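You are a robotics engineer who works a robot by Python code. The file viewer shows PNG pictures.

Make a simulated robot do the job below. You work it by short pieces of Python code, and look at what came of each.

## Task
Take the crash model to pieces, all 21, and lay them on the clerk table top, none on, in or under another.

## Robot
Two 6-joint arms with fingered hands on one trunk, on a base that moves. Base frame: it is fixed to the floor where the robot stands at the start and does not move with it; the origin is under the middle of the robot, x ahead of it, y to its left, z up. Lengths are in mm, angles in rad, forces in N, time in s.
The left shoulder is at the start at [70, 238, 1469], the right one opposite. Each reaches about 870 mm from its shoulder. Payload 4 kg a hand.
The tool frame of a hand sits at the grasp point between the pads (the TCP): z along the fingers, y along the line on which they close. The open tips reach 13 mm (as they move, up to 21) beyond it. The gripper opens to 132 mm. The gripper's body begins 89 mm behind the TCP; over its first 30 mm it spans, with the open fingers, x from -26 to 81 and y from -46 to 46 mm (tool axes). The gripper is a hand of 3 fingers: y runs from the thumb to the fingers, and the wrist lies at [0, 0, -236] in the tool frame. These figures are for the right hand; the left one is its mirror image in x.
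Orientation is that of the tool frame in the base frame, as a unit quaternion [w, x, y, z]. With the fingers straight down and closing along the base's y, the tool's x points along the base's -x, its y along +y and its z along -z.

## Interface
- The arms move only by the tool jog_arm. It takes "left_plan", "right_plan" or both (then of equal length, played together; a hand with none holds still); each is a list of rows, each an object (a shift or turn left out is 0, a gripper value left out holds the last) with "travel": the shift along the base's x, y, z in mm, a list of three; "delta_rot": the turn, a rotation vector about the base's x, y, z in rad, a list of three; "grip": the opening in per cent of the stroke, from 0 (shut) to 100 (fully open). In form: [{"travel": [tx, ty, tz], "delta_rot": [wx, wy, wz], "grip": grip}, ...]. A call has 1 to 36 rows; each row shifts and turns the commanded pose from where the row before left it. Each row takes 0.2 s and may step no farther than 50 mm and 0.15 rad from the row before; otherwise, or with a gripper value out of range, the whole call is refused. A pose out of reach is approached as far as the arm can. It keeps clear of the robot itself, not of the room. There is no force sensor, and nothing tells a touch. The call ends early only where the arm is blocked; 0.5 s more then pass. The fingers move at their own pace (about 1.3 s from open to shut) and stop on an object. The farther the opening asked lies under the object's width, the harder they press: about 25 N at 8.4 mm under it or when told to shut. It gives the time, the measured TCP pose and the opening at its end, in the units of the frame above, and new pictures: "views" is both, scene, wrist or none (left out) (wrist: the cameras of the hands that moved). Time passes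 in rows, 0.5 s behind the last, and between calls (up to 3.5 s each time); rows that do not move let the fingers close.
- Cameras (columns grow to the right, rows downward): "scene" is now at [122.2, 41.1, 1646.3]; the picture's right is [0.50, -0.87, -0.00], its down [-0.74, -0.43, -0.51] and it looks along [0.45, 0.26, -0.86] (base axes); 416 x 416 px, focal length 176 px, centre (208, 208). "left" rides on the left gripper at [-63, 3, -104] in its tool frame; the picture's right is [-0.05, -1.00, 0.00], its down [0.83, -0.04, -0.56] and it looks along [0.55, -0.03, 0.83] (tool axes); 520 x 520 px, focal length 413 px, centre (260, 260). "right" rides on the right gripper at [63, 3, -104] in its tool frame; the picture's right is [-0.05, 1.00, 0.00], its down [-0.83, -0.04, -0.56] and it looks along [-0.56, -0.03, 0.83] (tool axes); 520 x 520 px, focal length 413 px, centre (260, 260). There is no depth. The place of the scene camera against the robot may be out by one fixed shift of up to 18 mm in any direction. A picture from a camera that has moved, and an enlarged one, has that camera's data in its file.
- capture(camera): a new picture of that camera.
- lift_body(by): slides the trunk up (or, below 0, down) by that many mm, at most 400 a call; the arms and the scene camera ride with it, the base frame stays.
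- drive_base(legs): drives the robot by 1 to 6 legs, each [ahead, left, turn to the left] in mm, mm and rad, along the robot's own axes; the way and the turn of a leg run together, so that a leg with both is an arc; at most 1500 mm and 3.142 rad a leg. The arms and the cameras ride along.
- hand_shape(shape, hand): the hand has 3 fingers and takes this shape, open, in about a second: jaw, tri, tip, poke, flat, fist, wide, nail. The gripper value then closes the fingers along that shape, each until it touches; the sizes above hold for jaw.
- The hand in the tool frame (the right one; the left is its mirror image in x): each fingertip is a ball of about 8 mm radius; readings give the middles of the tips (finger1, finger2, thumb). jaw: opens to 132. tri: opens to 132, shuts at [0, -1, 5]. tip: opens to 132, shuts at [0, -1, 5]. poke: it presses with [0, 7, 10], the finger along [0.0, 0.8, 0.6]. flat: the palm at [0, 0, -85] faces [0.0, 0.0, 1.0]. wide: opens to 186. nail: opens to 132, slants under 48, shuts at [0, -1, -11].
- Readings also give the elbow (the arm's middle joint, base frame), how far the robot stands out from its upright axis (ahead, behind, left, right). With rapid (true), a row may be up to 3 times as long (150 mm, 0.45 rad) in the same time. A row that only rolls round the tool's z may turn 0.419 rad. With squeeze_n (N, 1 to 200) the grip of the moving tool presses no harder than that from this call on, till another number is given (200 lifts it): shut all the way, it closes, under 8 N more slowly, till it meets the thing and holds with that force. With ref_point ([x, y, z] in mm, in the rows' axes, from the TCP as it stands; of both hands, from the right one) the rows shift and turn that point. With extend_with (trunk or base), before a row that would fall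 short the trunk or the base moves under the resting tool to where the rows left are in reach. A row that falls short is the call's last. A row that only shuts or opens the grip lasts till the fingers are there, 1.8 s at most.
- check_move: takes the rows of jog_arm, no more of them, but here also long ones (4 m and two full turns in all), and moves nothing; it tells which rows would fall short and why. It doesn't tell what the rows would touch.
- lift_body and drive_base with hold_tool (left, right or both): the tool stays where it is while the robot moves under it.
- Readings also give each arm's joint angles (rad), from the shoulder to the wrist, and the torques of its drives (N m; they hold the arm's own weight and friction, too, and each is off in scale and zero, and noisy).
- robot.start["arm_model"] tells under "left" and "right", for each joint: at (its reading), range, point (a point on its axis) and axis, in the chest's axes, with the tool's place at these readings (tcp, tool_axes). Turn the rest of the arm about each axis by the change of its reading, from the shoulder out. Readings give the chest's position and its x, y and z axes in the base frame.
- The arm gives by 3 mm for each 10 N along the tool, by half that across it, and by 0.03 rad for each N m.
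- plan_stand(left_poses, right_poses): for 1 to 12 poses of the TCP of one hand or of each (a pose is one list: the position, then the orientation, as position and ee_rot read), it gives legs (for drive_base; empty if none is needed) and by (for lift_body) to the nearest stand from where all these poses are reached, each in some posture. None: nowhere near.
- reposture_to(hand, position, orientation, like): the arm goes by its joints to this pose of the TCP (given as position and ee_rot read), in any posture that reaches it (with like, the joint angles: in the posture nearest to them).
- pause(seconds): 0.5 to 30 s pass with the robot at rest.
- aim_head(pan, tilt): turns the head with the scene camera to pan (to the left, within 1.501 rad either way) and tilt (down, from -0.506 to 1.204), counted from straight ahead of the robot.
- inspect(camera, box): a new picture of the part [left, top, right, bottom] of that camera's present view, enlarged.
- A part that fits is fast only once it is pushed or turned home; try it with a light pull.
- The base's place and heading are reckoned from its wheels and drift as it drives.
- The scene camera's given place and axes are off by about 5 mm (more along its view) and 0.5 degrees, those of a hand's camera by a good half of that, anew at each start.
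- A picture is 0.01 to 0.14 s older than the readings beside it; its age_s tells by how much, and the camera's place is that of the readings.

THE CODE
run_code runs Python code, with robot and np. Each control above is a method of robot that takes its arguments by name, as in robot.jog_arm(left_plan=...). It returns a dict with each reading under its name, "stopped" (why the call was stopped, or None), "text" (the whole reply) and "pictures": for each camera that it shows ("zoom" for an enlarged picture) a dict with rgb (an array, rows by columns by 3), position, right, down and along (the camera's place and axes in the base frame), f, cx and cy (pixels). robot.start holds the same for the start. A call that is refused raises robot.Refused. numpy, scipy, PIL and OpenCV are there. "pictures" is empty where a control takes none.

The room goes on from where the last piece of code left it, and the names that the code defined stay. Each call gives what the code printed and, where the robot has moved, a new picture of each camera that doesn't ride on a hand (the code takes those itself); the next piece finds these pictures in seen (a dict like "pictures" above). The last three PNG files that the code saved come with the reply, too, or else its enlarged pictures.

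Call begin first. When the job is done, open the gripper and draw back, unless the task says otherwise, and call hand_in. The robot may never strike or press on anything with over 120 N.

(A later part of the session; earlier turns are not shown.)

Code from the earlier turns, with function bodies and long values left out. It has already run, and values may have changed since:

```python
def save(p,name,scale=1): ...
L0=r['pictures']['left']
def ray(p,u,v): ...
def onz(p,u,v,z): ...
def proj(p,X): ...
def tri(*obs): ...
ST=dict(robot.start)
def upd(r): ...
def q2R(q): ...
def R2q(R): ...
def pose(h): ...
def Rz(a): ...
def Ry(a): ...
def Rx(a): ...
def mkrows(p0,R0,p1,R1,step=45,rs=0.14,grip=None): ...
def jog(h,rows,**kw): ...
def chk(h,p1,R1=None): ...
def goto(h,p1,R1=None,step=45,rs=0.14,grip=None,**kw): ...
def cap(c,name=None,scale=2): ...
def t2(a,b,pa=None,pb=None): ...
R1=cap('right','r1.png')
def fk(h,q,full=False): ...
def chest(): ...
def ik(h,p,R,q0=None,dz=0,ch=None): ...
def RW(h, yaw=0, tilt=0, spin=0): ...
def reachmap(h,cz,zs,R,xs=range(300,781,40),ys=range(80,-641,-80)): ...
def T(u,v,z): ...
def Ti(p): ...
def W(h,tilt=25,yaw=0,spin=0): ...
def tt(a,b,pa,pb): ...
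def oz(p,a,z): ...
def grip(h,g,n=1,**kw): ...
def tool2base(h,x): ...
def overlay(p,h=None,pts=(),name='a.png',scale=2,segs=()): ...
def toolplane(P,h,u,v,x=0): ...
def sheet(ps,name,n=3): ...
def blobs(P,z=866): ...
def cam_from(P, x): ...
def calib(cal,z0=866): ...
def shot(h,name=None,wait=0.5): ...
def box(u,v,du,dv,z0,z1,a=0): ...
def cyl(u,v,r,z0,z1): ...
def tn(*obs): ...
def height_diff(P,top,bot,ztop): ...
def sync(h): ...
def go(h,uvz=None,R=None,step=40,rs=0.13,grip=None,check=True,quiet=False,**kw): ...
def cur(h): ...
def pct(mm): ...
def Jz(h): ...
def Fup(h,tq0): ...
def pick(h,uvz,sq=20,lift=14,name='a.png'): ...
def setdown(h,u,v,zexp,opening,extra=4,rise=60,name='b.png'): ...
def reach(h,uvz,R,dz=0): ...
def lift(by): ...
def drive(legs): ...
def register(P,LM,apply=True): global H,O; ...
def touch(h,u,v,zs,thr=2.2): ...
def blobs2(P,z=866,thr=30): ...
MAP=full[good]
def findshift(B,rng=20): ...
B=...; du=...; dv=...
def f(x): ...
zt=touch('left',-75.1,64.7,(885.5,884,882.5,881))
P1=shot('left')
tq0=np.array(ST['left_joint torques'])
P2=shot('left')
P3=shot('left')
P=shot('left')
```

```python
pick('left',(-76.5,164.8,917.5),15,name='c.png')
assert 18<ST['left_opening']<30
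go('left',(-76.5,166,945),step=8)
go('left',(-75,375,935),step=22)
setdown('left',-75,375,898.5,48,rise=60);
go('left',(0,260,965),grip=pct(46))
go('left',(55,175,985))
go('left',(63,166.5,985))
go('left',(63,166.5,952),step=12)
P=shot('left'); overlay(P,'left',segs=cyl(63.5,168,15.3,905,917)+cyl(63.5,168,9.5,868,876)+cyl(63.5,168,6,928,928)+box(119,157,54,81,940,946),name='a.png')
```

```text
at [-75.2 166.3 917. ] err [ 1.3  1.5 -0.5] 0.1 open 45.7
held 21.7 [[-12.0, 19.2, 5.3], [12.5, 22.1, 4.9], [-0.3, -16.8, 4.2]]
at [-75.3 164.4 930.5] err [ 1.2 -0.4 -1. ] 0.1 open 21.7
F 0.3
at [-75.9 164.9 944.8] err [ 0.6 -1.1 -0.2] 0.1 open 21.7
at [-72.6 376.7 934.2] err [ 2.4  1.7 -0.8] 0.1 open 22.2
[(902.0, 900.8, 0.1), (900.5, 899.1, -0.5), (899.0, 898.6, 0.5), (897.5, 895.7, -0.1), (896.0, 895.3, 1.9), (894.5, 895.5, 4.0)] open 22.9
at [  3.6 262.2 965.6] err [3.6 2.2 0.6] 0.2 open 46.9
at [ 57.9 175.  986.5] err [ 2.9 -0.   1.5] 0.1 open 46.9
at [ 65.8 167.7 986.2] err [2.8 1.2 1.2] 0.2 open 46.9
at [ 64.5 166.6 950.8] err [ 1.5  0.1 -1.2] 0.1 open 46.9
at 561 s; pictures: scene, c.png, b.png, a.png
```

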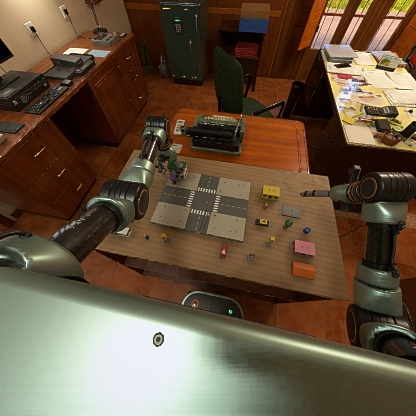

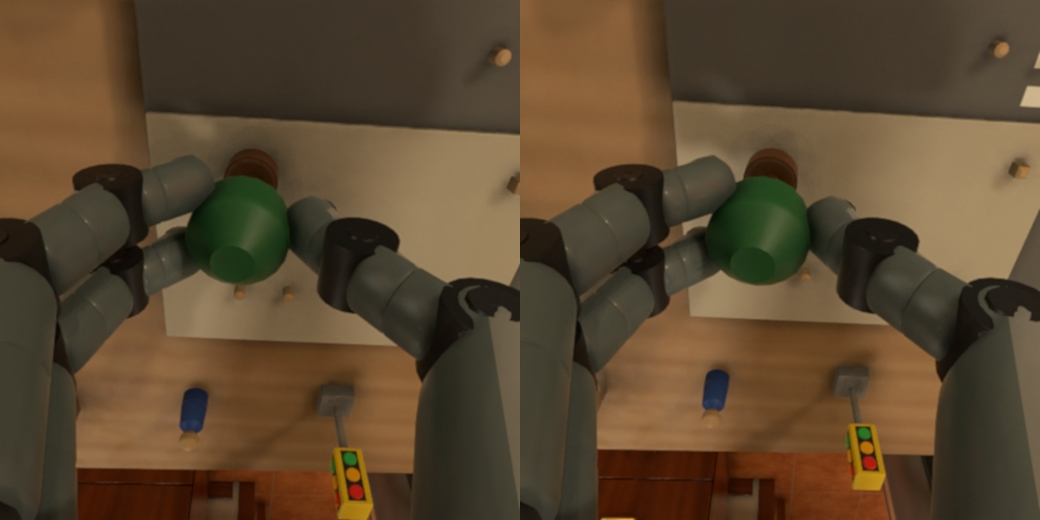

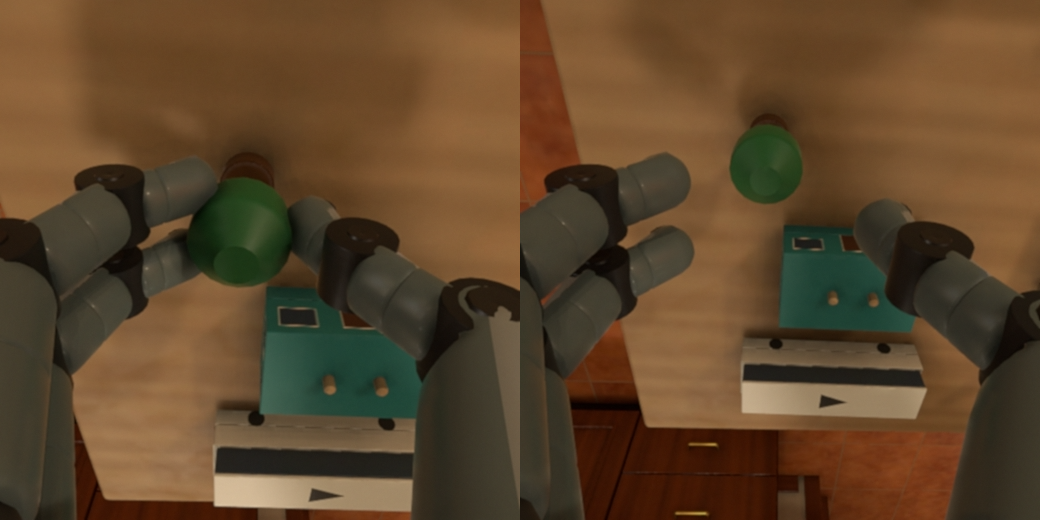

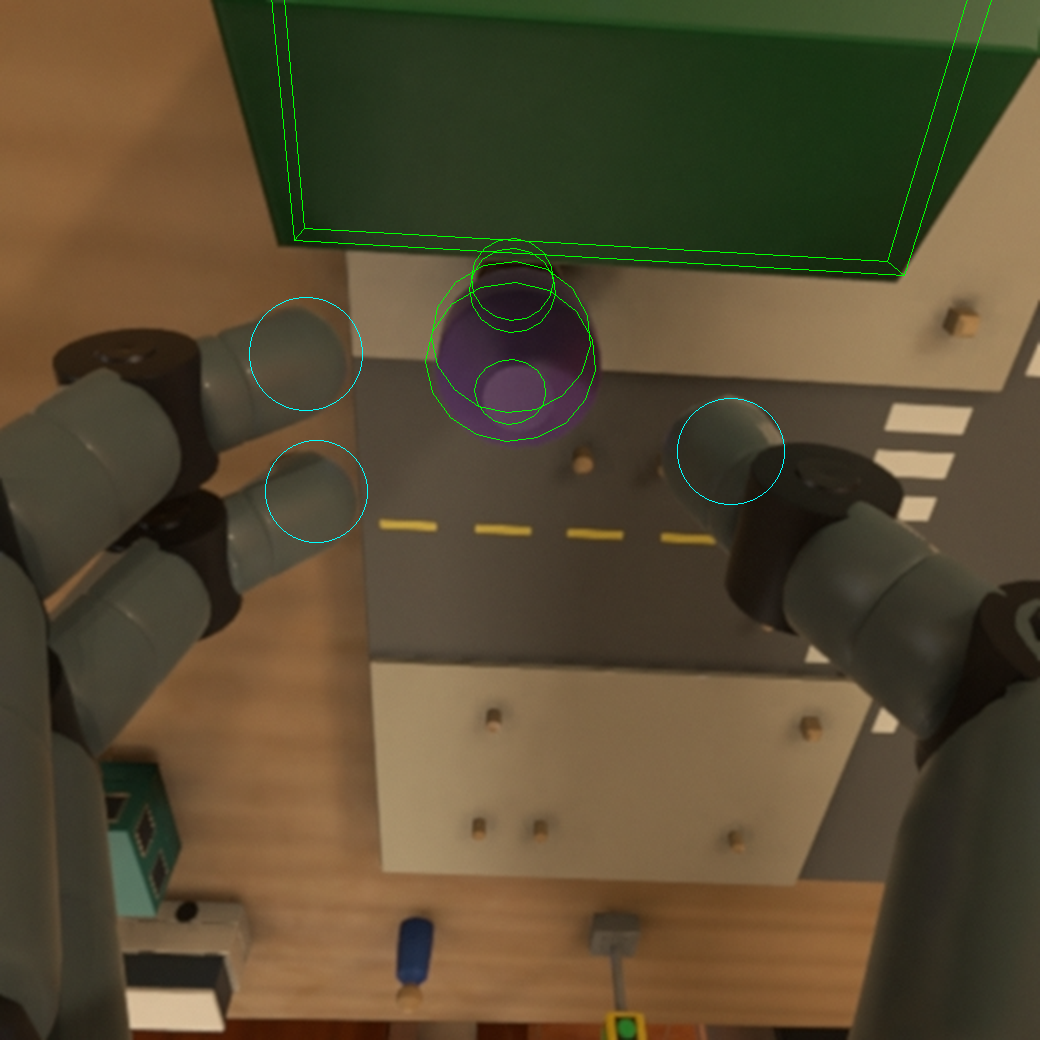

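```python
go('left',(61,166,950),W('left',8),rs=0.05)
pick('left',(61,166,917.5),15,name='c.png');
```

```text
at [ 63.1 165.8 948.8] err [ 2.1 -0.2 -1.2] 0.1 open 46.9
at [ 61.2 166.3 916.9] err [ 0.2  0.3 -0.6] 0.3 open 46.9
held 24.8 [[-11.8, 18.1, 4.8], [12.1, 16.0, 6.2], [0.0, -24.6, 4.2]]
at [ 62.4 166.  929.1] err [ 1.4  0.  -2.4] 0.3 open 22.5
F -0.0
at 566 s; pictures: scene, c.png
```

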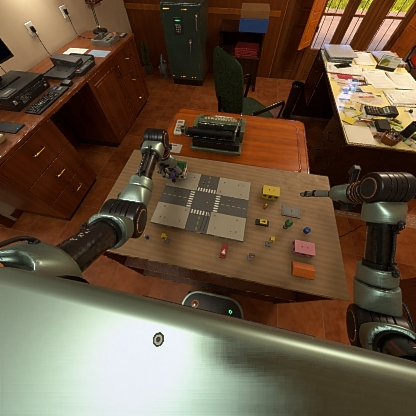

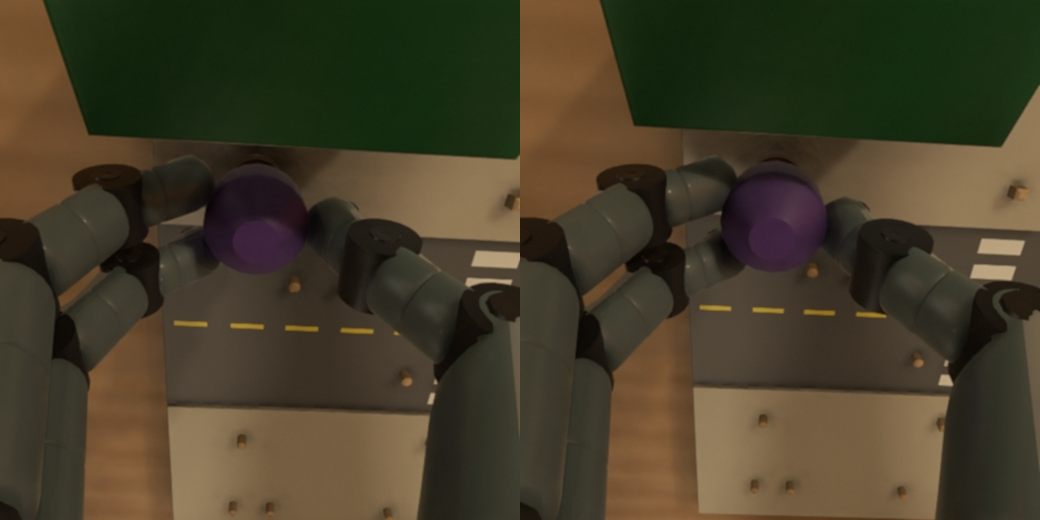

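```python
go('left',(58,166,942),step=6)
go('left',(20,200,942),step=15)
go('left',(-70,282,930),step=20)
setdown('left',-70,282,897.5,46,rise=65);
go('left',(-20,230,1030),W('left',20),grip=100)
go('left',(0,140,1080),W('left',28))
print(Ti(ST['right_position']))
```

```text
at [ 58.9 167.9 940.5] err [ 0.9  1.9 -1.5] 0.3 open 22.5
at [ 19.8 201.8 939.9] err [-0.2  1.8 -2.1] 0.3 open 22.5
at [-67.7 285.1 929.1] err [ 2.3  3.1 -0.9] 0.3 open 22.4
[(901.0, 900.0, -0.2), (899.5, 899.2, -0.2), (898.0, 897.3, 0.3), (896.5, 896.2, 1.7), (895.0, 895.9, 4.1)] open 22.9
at [ -19.8  232.8 1027.6] err [ 0.2  2.8 -2.4] 0.1 open 129.9
at [   2.6  142.4 1079.6] err [ 2.6  2.4 -0.4] 0.3 open 130.1
[ -21.4 -456.4 1057.4]
at 580 s; pictures: scene, b.png
```

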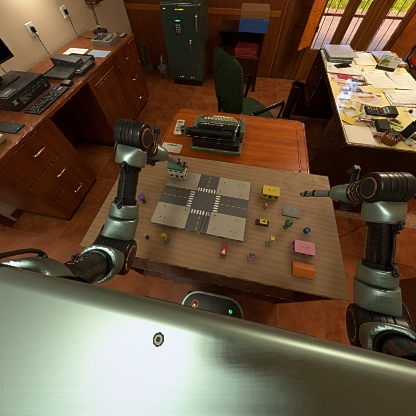

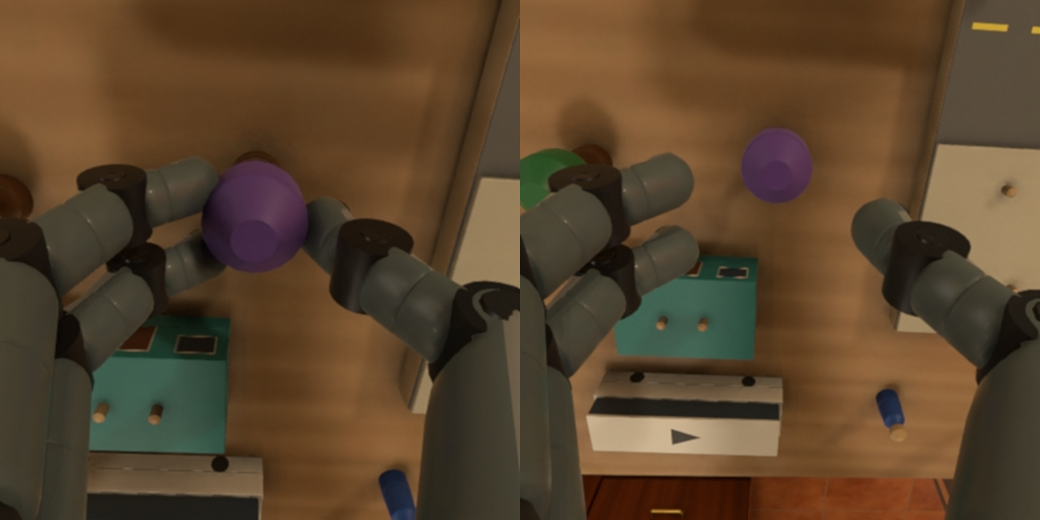

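```python
drive([[0,100,0]])
go('left',(20,130,1090),W('left',28))
lift(-70)
P=shot('left')
B=blobs2(P); s_,du,dv=findshift(np.array([b[2][:2] for b in B]),10); print(len(B),s_,du,dv)
O=T(du,dv,0); register(P,MAP,True)
go('left',(100,157,1020),W('left',8),grip=pct(100))
go('left',(118,157,1010))
go('left',(118,157,985),step=12)
P=shot('left'); overlay(P,'left',segs=box(119,157,54,81,940,946)+[((119,116.5,964),(119,197.5,964))],name='a.png')
```

```text
[15.9, 256.3, 0.378] [-580.2  -47.8    0. ]
Traceback (most recent call last):
  File "code87", line 3, in <module>
    go('left',(20,130,1090),W('left',28))
    ~~^^^^^^^^^^^^^^^^^^^^^^^^^^^^^^^^^^^
  File "code24", line 12, in go
    if not t.startswith('every row'): raise RuntimeError(t)
                                      ^^^^^^^^^^^^^^^^^^^^^
RuntimeError: left hand would fall short: row 1 (row 1: the arm would meet the robot's body; short by 18.0 mm and 0.0 rad; no clear posture reaches the last pose from here; it does with the base -100.0 mm ahead and 0.0 to the left; it does with the tool turned by [-0.209, -0.087, -0.122] rad about the base axes; with extend_with the robot looks for a place from which the rows are in reach)
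left fingertips at the last pose, as now bent (base frame): [[497.0, 712.0, 1091.0], [478.0, 704.0, 1080.0], [541.0, 569.0, 1086.0]]
at 582 s; pictures: scene
```

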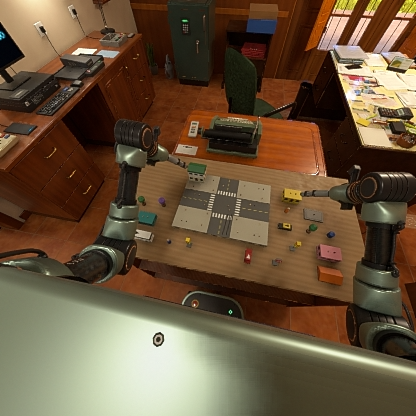

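```python
go('left',(50,150,1090),W('left',26))
lift(-70)
P=shot('left')
B=blobs2(P); s_,du,dv=findshift(np.array([b[2][:2] for b in B]),10); print(len(B),s_,du,dv)
O=T(du,dv,0); register(P,MAP,False)
go('left',(100,157,1020),W('left',9),grip=pct(100))
go('left',(118,157,1010))
go('left',(118,157,985),step=12)
P=shot('left'); overlay(P,'left',segs=box(119,157,54,81,940,946)+[((119,116.5,964),(119,197.5,964))],name='a.png')
```

```text
at [  49.1  145.8 1090.1] err [-0.9 -4.2  0.1] 0.3 open 130.1
chest [20.9, 256.5, 1329.8] [  50.1  145.7 1019.3] [ -23.2 -360.1  988. ]
24 19.258243669964116 1.0 -2.0
matched 13 of 14 shift [-0.29, -0.04, -0.15] rms 0.41
at [ 102.1  155.9 1020.7] err [ 2.1 -1.1  0.7] 0.3 open 103.9
at [ 119.7  159.7 1011.2] err [1.7 2.7 1.2] 0.1 open 99.7
at [121.3 157.8 985.3] err [3.3 0.8 0.3] 0.1 open 99.7
at 589 s; pictures: scene, a.png
```

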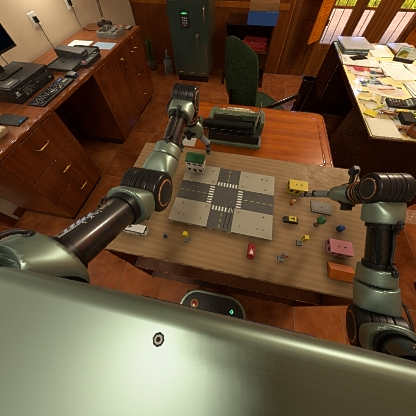

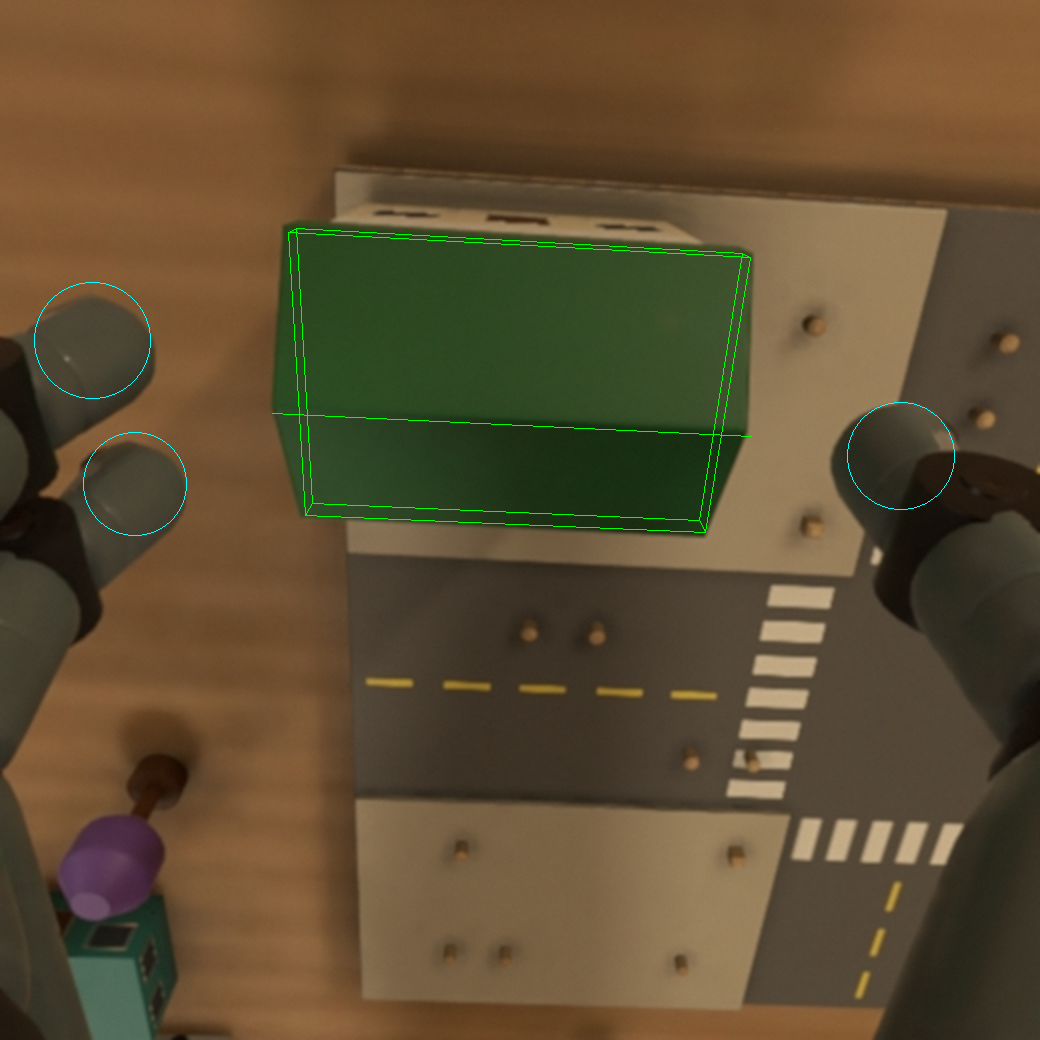

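```python
pick('left',(116,156.5,955.5),20,name='a.png')
Z=robot.inspect(camera='scene',box=[172,130,222,180])['pictures']['zoom']; save(Z,'b.png',2)
```

```text
at [116.7 158.  956.5] err [0.7 1.5 1. ] 0.1 open 99.7
held 74.2 [[-11.7, 44.4, 5.4], [12.3, 43.7, 4.2], [0.0, -49.3, 3.4]]
at [117.4 157.1 969.8] err [1.4 0.6 0.3] 0.1 open 73.9
F -0.1
at 595 s; pictures: scene, a.png, b.png
```

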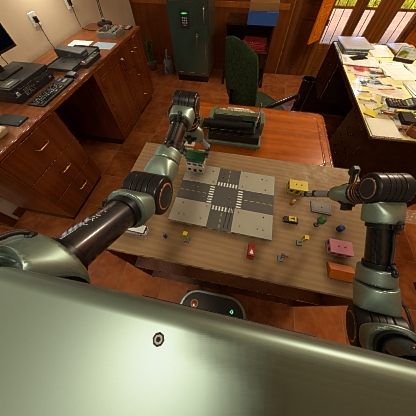

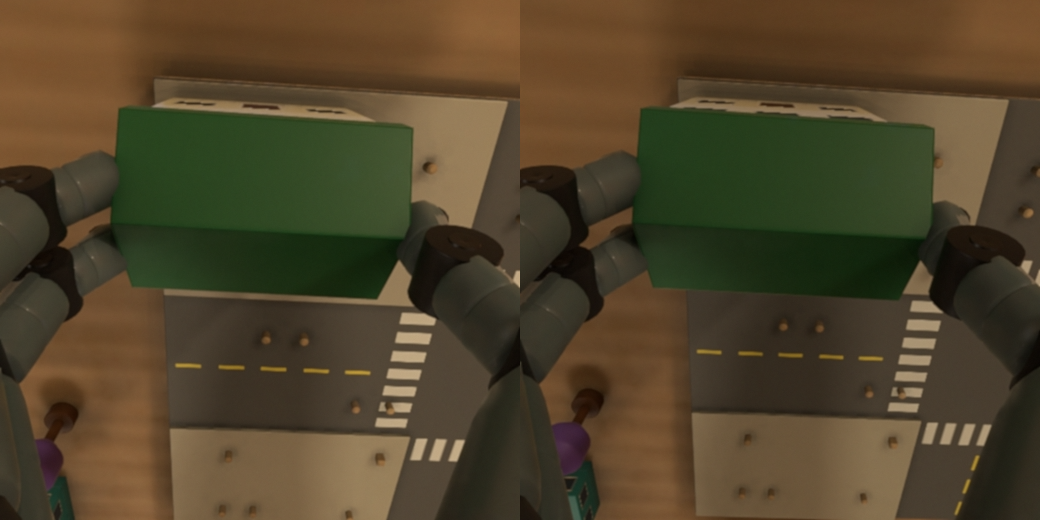

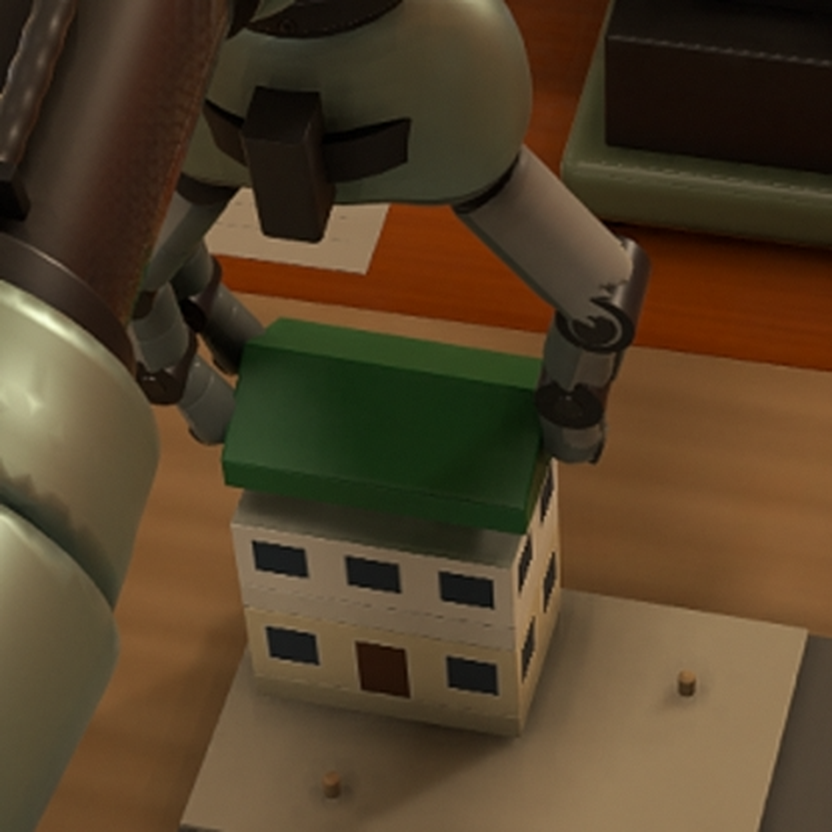

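```python
go('left',(116,157,985),step=8)
go('left',(90,290,980),step=25)
go('left',(15,375,930),step=25)
setdown('left',15,375,867,98,rise=60);
go('left',(80,290,985))
go('left',(116,156.5,990),grip=pct(96))
go('left',(116,156.5,968),step=12)
P=shot('left'); overlay(P,'left',segs=box(119,157,51,77,904,939),name='a.png')
```

```text
at [118.  157.6 986.6] err [2.  0.6 1.6] 0.1 open 73.8
at [ 90.9 291.7 981.7] err [0.9 1.7 1.7] 0.2 open 73.8
at [ 15.4 376.3 931.6] err [0.4 1.3 1.6] 0.1 open 73.8
at [ 14.9 377.2 868.2] err [-0.1  2.2  3.7] 0.1 open 74.2
[(870.5, 872.4, 0.0), (869.0, 870.3, 0.0), (867.5, 869.0, 0.0), (866.0, 868.4, 1.5), (864.5, 868.2, 4.3)] open 74.2
at [ 81.6 292.4 987.7] err [1.6 2.4 2.7] 0.1 open 98.4
at [115.1 159.4 990.5] err [-0.9  2.9  0.5] 0.1 open 96.0
at [115.  159.3 966.7] err [-1.   2.8 -1.3] 0.2 open 96.0
at 610 s; pictures: scene, b.png, a.png
```

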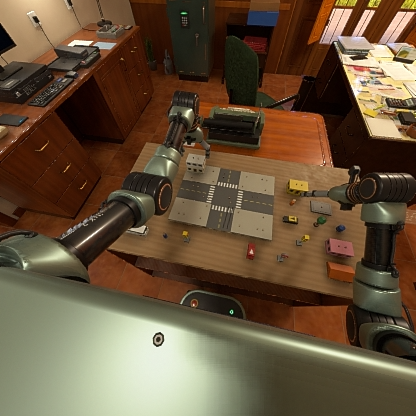

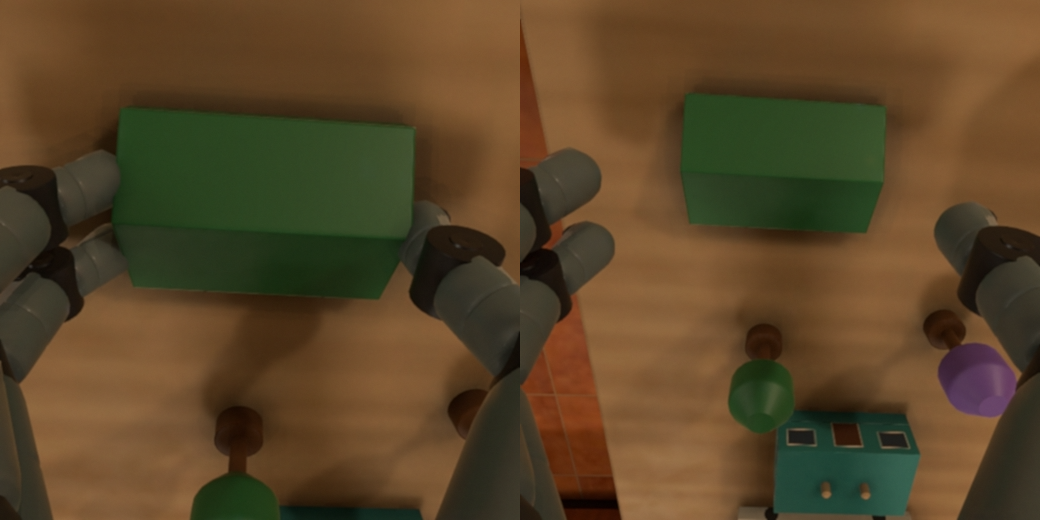

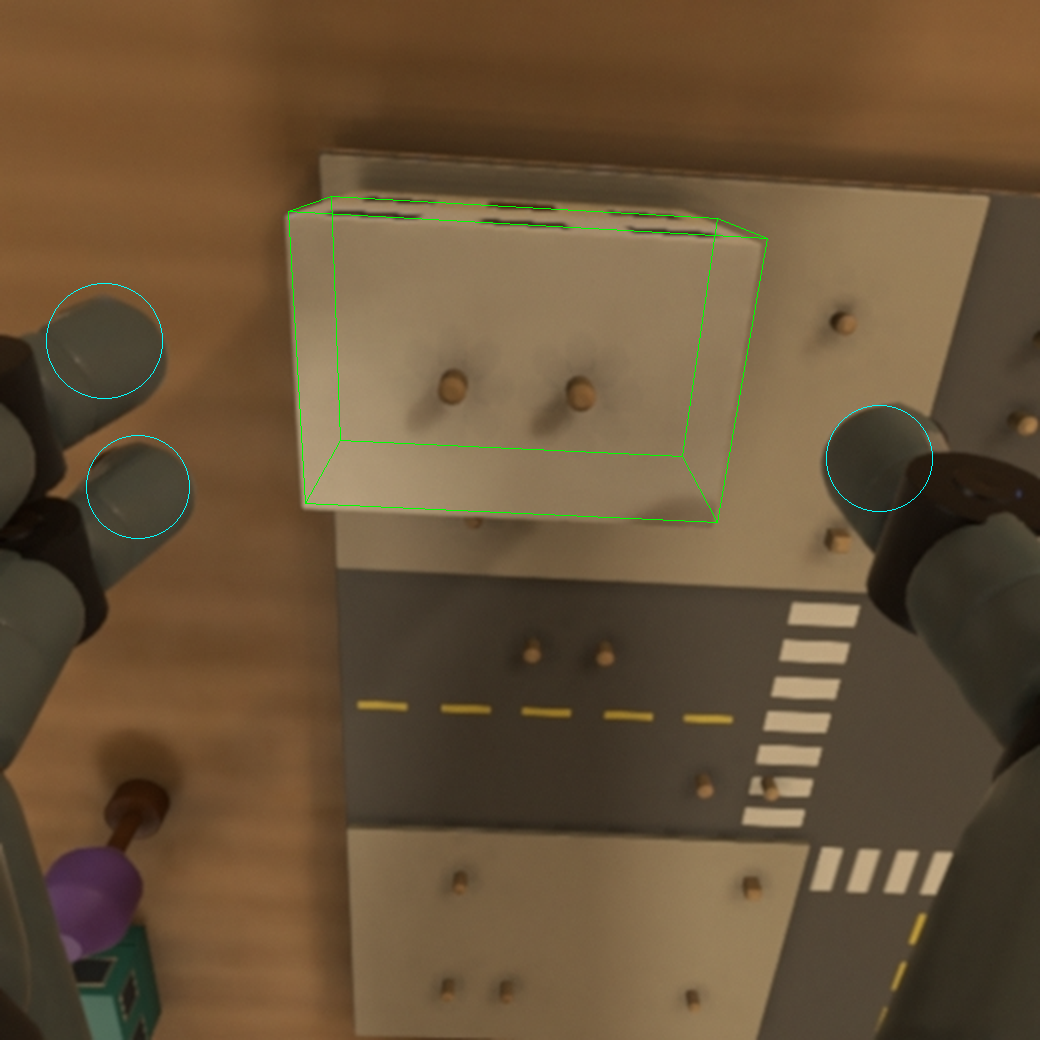

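```python
pick('left',(117.5,155.5,930),20,name='a.png')
Z=robot.inspect(camera='scene',box=[172,130,222,180])['pictures']['zoom']; save(Z,'b.png',2)
```

```text
at [117.4 156.  931. ] err [-0.1  0.5  1. ] 0.1 open 96.0
held 72.1 [[-12.1, 43.9, 4.5], [12.0, 42.9, 4.5], [0.5, -45.0, 4.4]]
at [119.7 156.1 945.1] err [2.2 0.6 1.1] 0.2 open 72.1
F -0.2
at 615 s; pictures: scene, a.png, b.png
```

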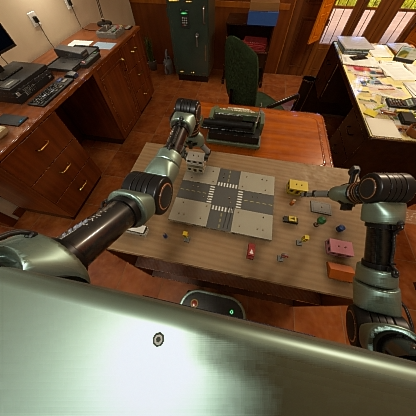

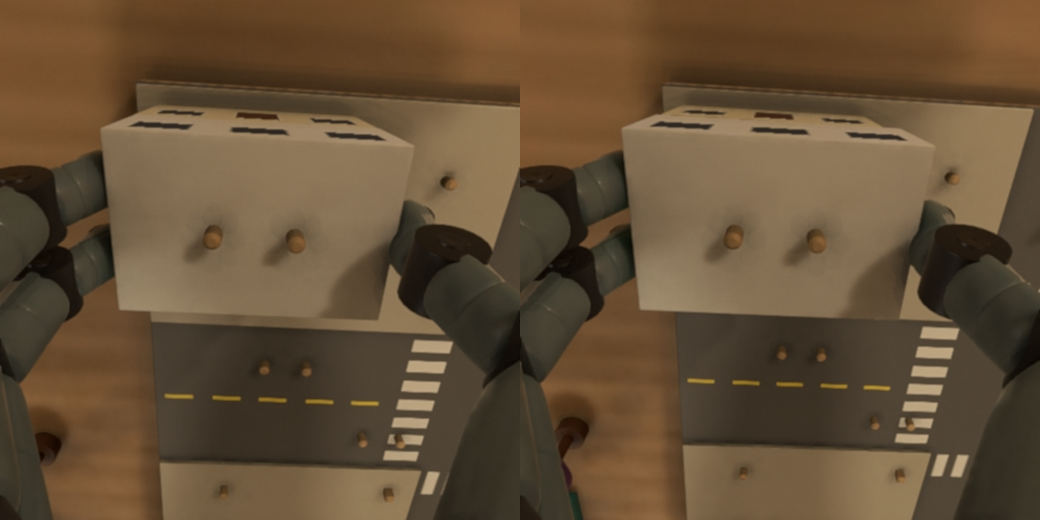

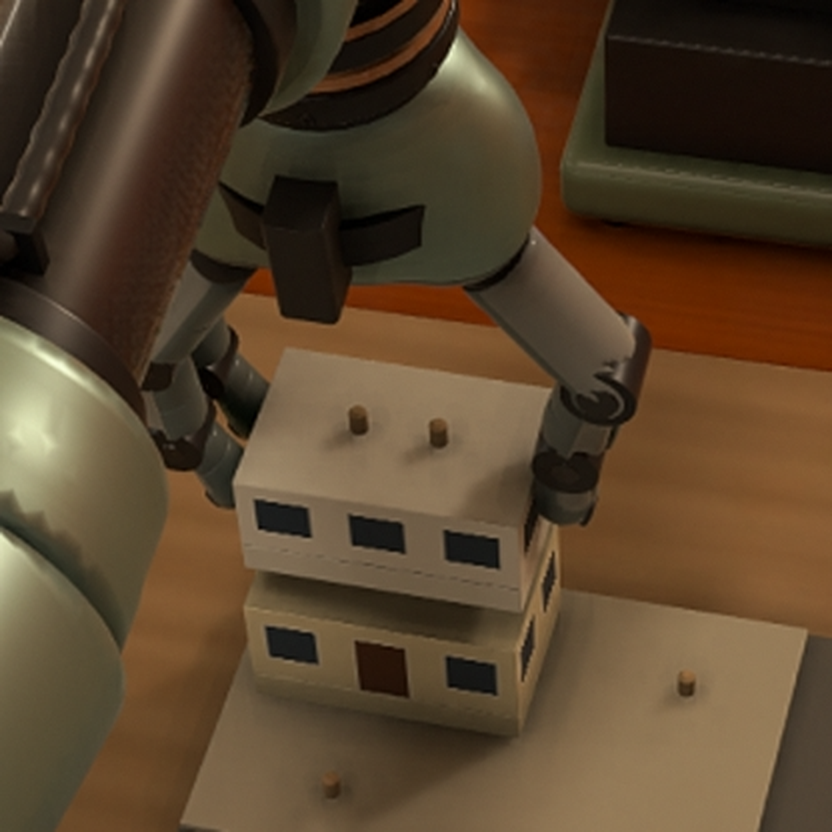

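```python
go('left',(117.5,156,958),step=8)
go('left',(100,290,950),step=25)
go('left',(85,355,920),step=25)
setdown('left',85,355,878,94,extra=8,rise=60);
print(chk('left',T(160,280,874),W('left',24))[:200])
go('left',(110,250,965),W('left',24))
go('left',(116,156,960),grip=pct(96))
go('left',(116,156,935),step=12)
P=shot('left'); overlay(P,'left',segs=box(119,157,51,77,868,904),name='a.png')
```

```text
at [117.5 155.7 959. ] err [-0.  -0.3  1. ] 0.2 open 72.1
at [101.2 292.  950.6] err [1.2 2.  0.6] 0.2 open 72.1
at [ 85.2 358.5 920.9] err [0.2 3.5 0.9] 0.1 open 72.1
[(881.5, 883.0, -0.5), (880.0, 880.7, -0.2), (878.5, 879.7, 0.0), (877.0, 879.1, -0.5), (875.5, 877.1, -0.0), (874.0, 875.5, 0.9), (872.5, 875.3, 3.0)] open 72.0
every row is in reach
left fingertips at the last pose, as now bent (base frame): [[581.0, 885.0, 872.0], [561.0, 877.0, 863.0], [611.0, 778.0, 868.0]]
at [111.4 252.5 965.5] err [1.4 2.5 0.5] 0.4 open 92.0
at [116.3 158.8 961.8] err [0.3 2.8 1.8] 0.3 open 95.1
at [117.2 157.6 936.8] err [1.2 1.6 1.8] 0.1 open 95.1
at 632 s; pictures: scene, b.png, a.png
```

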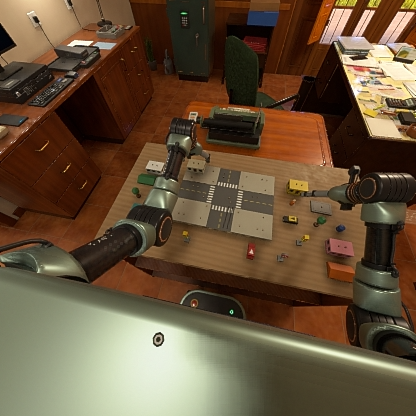

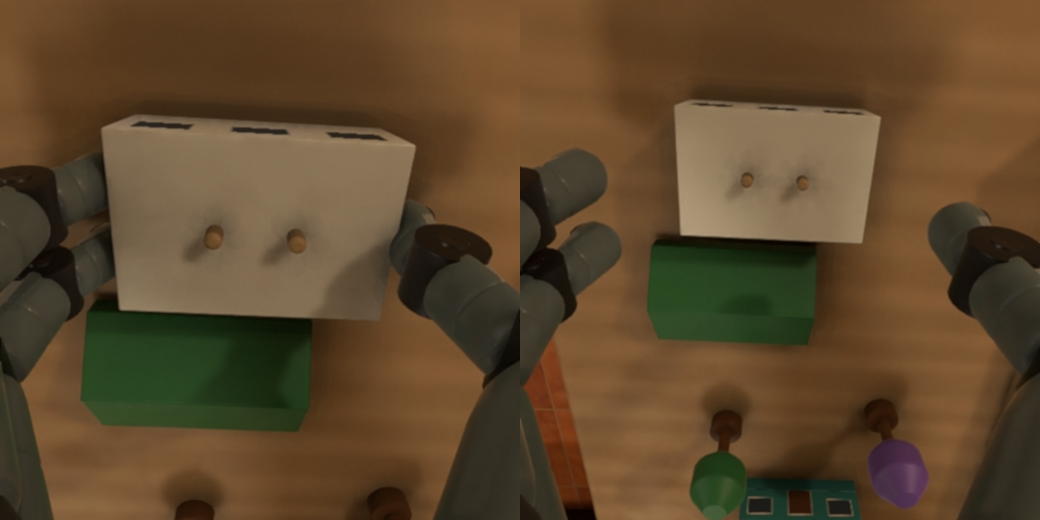

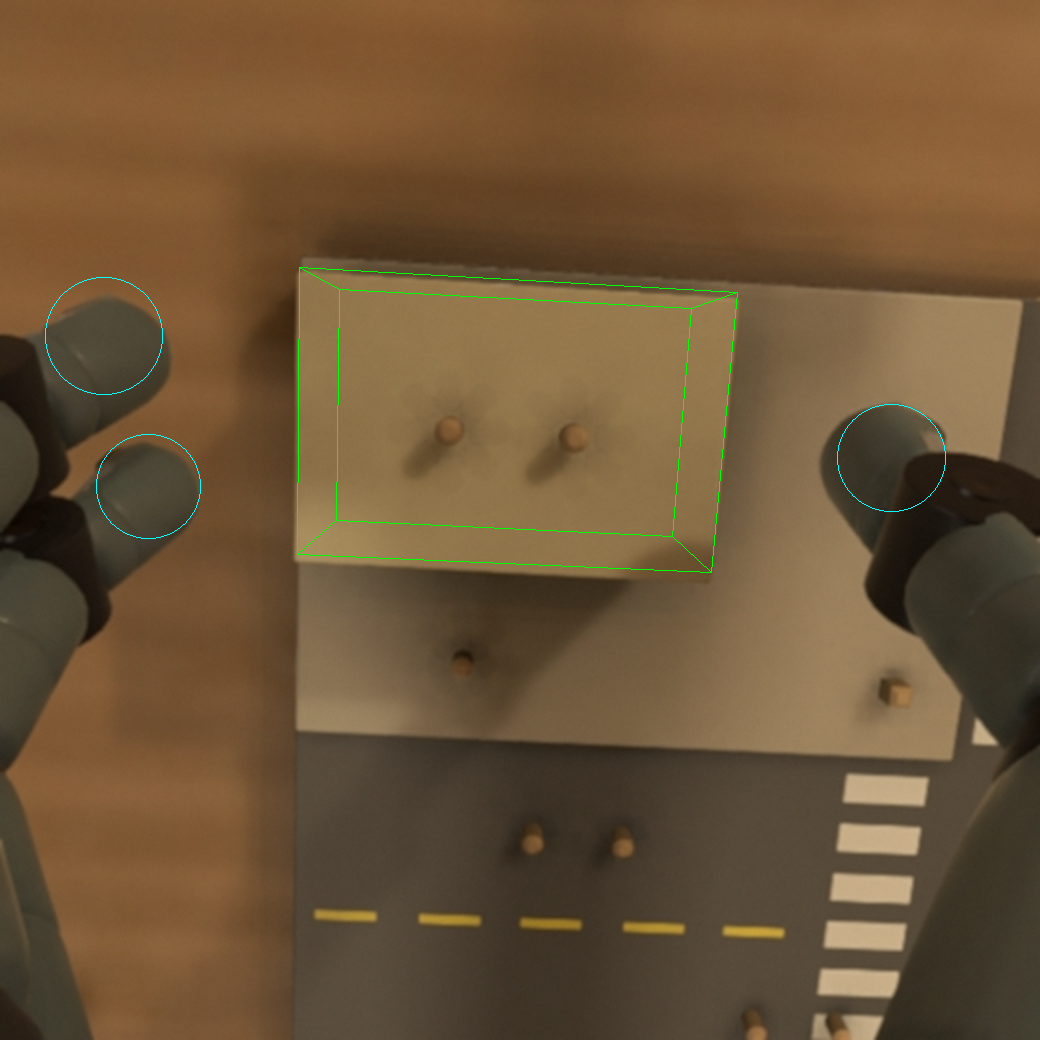

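```python
pick('left',(115,155.5,892),20,name='a.png')
assert 65<ST['left_opening']<80
go('left',(116,156,925),step=8)
go('left',(160,230,922),step=20)
go('left',(162,282,915),step=20)
setdown('left',162,282,873,92,extra=6,rise=70);
go('left',(100,230,1030),W('left',28),grip=100)
```

```text
at [115.7 156.4 892.1] err [0.7 0.9 0.1] 0.2 open 95.1
held 71.8 [[-12.1, 42.8, 4.7], [11.3, 43.4, 4.5], [-0.1, -45.8, 3.3]]
at [115.6 156.2 905.7] err [ 0.6  0.7 -0.3] 0.3 open 71.8
F -0.3
at [116.2 158.1 924.9] err [ 0.2  2.1 -0.1] 0.2 open 71.8
at [160.6 231.5 923.9] err [0.6 1.5 1.9] 0.2 open 71.8
at [163.3 283.5 916.1] err [1.3 1.5 1.1] 0.2 open 71.8
at [162.6 283.9 873.3] err [0.6 1.9 4.3] 0.3 open 71.7
[(876.5, 877.1, 0.2), (875.0, 875.1, 0.5), (873.5, 873.6, 0.7), (872.0, 873.7, 0.3), (870.5, 873.4, 1.4), (869.0, 873.3, 3.3)] open 71.7
at [  99.6  231.1 1028.6] err [-0.4  1.1 -1.4] 0.2 open 132.2
at 652 s; pictures: scene, a.png, b.png
```

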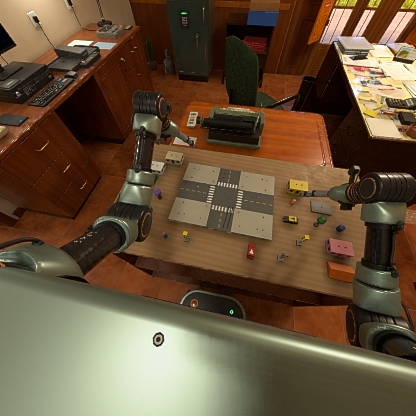

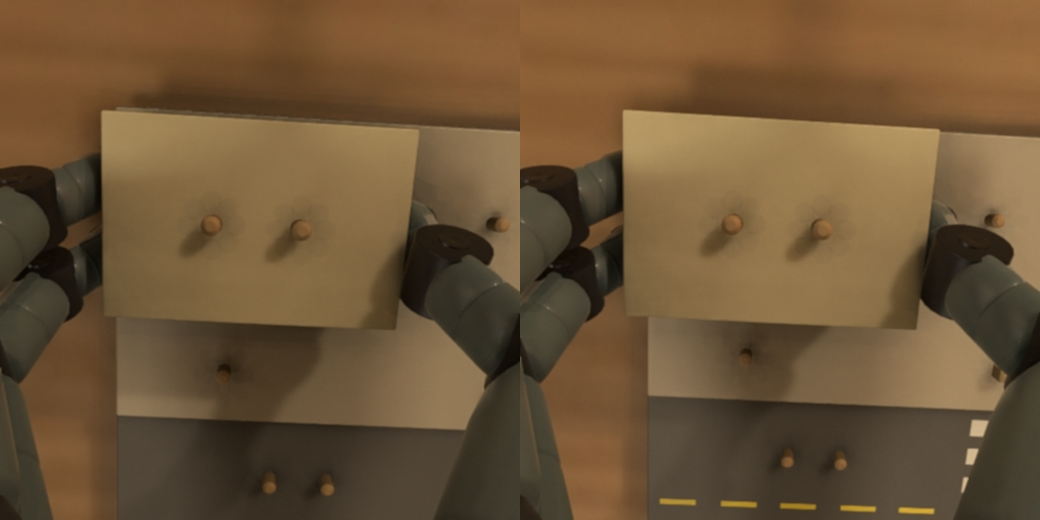

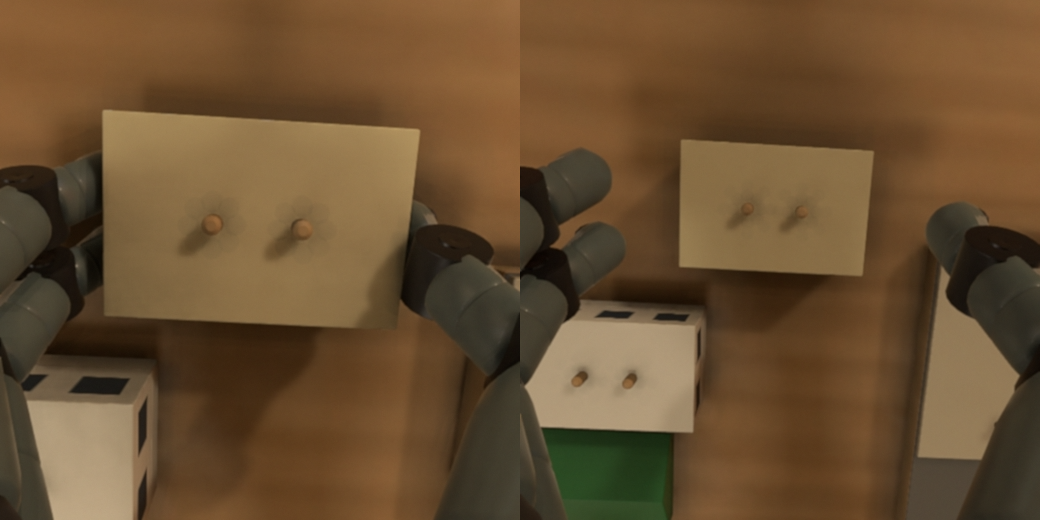

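```python
lift(135)
print(oz(L0,(60,875),0),oz(L0,(588,748),0))
print('sheet?',[oz(R1,a,z) for a,z in [((455,505),700),((612,716),700),((570,808),700),((455,505),600),((612,716),600),((570,808),600)]])
print('shelf edges',[oz(R1,(833,925),z) for z in (400,450,500,550)])
r=upd(robot.aim_head(pan=0.0,tilt=1.0))
Za=robot.inspect(camera='scene',box=[110,140,240,270])['pictures']['zoom']; save(Za,'a.png',2)
Zb=robot.inspect(camera='scene',box=[215,140,345,270])['pictures']['zoom']; save(Zb,'b.png',2)
```

```text
chest [21.5, 258.3, 1462.4] [  99.1  231.6 1163.8] [ -23.3 -356.5 1122.7]
[-1477.7  1652.5     0. ] [-1442.7   321.3     0. ]
sheet? [array([-318.8, -620.6,  700. ]), array([-322.8, -396.3,  700. ]), array([-243.5, -312.9,  700. ]), array([-279.5, -568.6,  600. ]), array([-284.4, -294. ,  600. ]), array([-187.3, -191.8,  600. ])]
shelf edges [array([-310.3,  525.1,  400. ]), array([-322.6,  432.7,  450. ]), array([-334.9,  340.3,  500. ]), array([-347.2,  247.8,  550. ])]
at 656 s; pictures: scene, a.png, b.png
```

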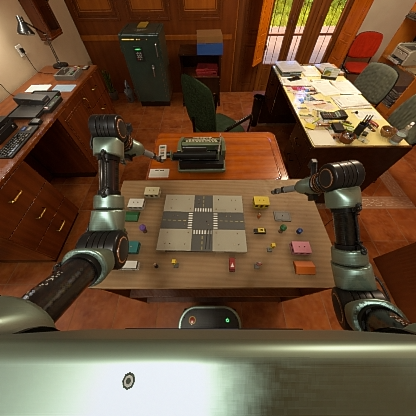

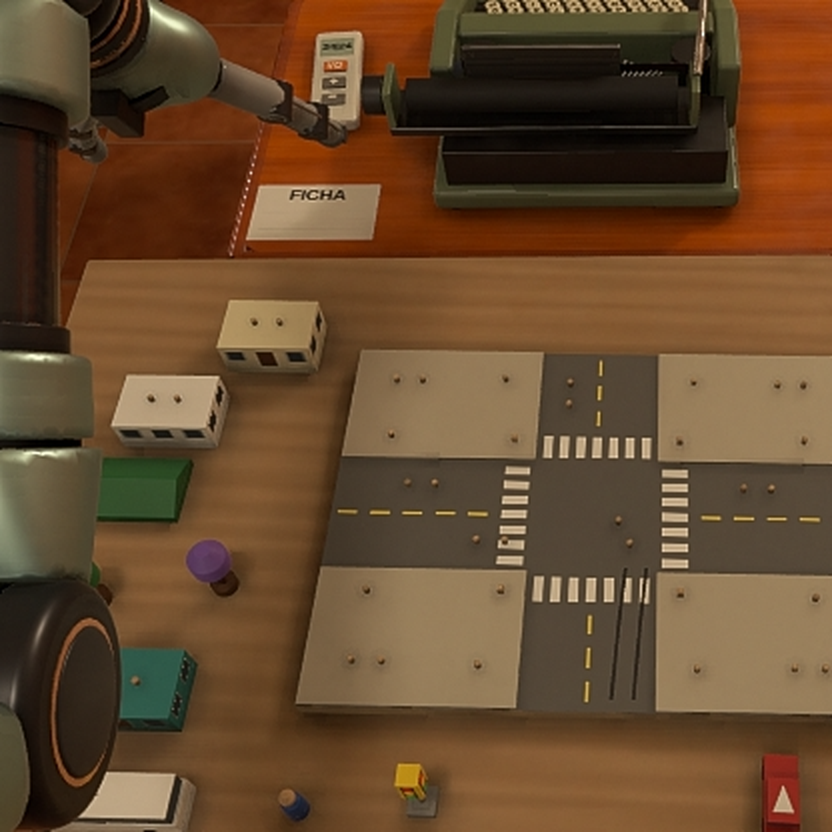

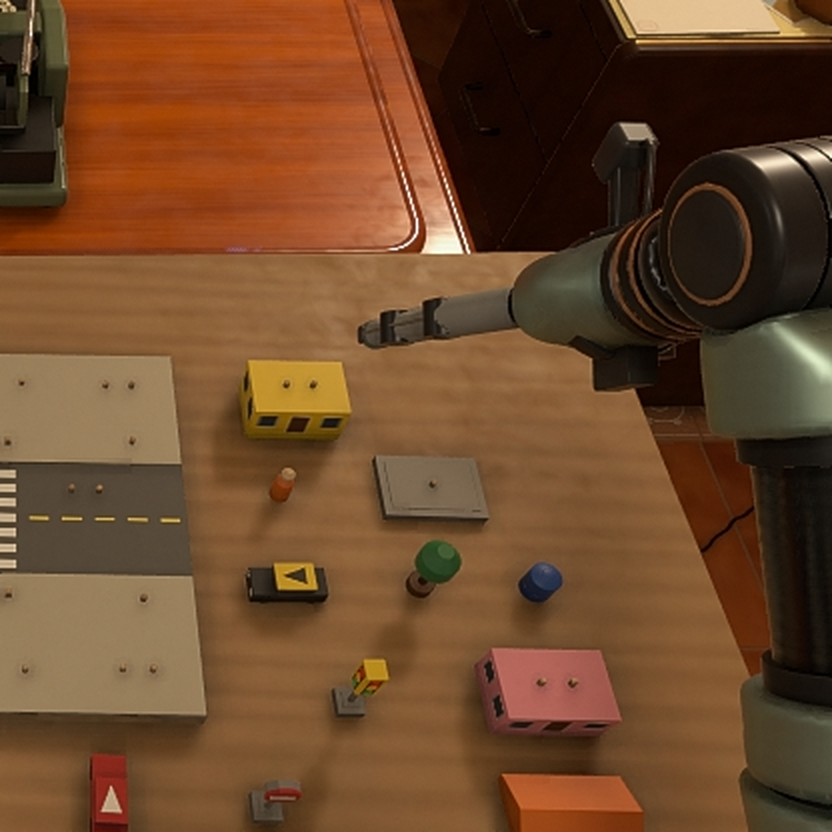

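```python
go('left',(-70,270,1100),W('left',28))
go('right',(-70,-356,1090),W('right',28))
drive([[-400,0,0],[0,-120,0]])
print(ST['stands out'],Ti(ST['left_position']),Ti(ST['right_position']))
go('right',(-460,-450,1130),W('right',80))
lift(-330)
P=shot('right','a.png')
```

```text
at [ -67.4  268.1 1100.4] err [ 2.6 -1.9  0.4] 0.0 open 132.2
at [ -70.9 -355.8 1091. ] err [-0.9  0.2  1. ] 0.3 open 131.5
[-309.3, -2.1, 0.368] [-978.  -168.7    0. ]
[540.0, 268.0, 424.0, 434.0] [-461.2  141.  1102.2] [-471.6 -482.2 1089.1]
at [-459.4 -449.  1131. ] err [0.6 1.  1. ] 0.1 open 131.5
chest [-308.3, 1.0, 1132.3] [-462.2  143.6  770.8] [-459.6 -449.2  801.8]
at 669 s; pictures: scene, a.png
```

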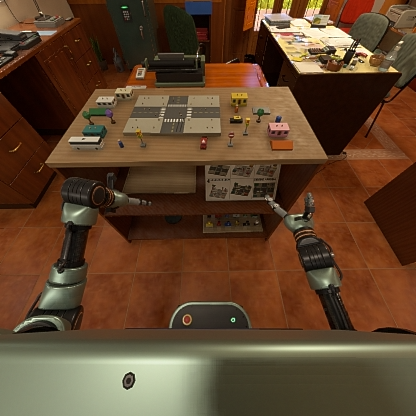

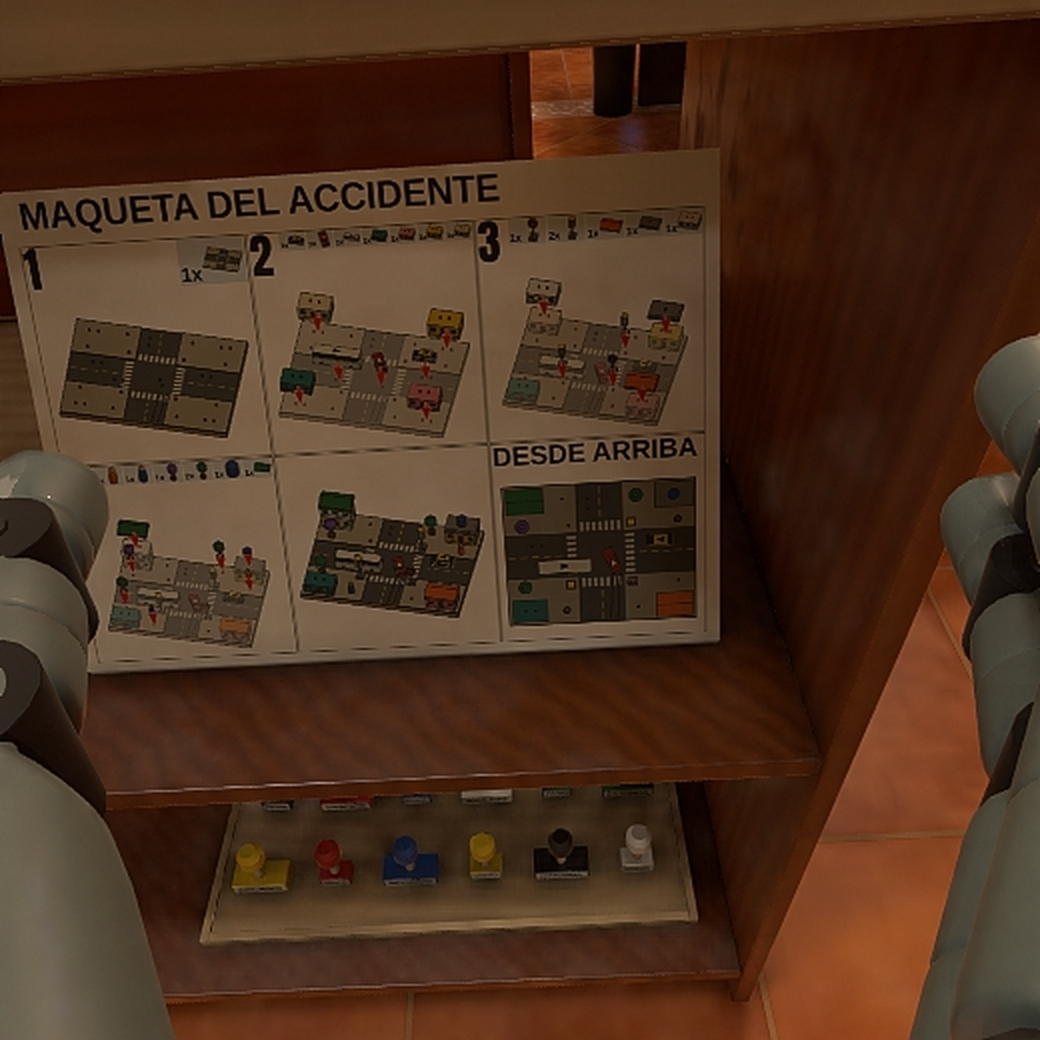

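```python
lift(330)
go('right',(-490,-490,1080),W('right',30))
r=upd(robot.aim_head(pan=0.1,tilt=0.75))
S=r['pictures']['scene']
def boxfor(pts):
    q=np.array([proj(S,T(*p)) for p in pts]); c=(q.min(0)+q.max(0))/2; s=(q.max(0)-q.min(0)).max()/2+6
    return [int(c[0]-s),int(c[1]-s),int(c[0]+s),int(c[1]+s)]
Za=robot.inspect(camera='scene',box=boxfor([(-300,470,850),(250,470,850),(-300,0,850)]))['pictures']['zoom']; save(Za,'a.png',2)
Zb=robot.inspect(camera='scene',box=boxfor([(-300,-560,850),(200,-560,850),(-300,-80,850)]))['pictures']['zoom']; save(Zb,'b.png',2)
print(ST['left_opening'],ST['right_opening'],Ti(ST['left_position']),Ti(ST['right_position']))
```

```text
chest [-307.2, 2.0, 1461.1] [-462.8  143.6 1101.4] [-460.  -449.4 1129.9]
at [-488.3 -489.9 1080.6] err [1.7 0.1 0.6] 0.1 open 131.5
132.2 131.5 [-461.7  142.8 1099.9] [-487.8 -489.8 1080.7]
at 677 s; pictures: scene, a.png, b.png
```

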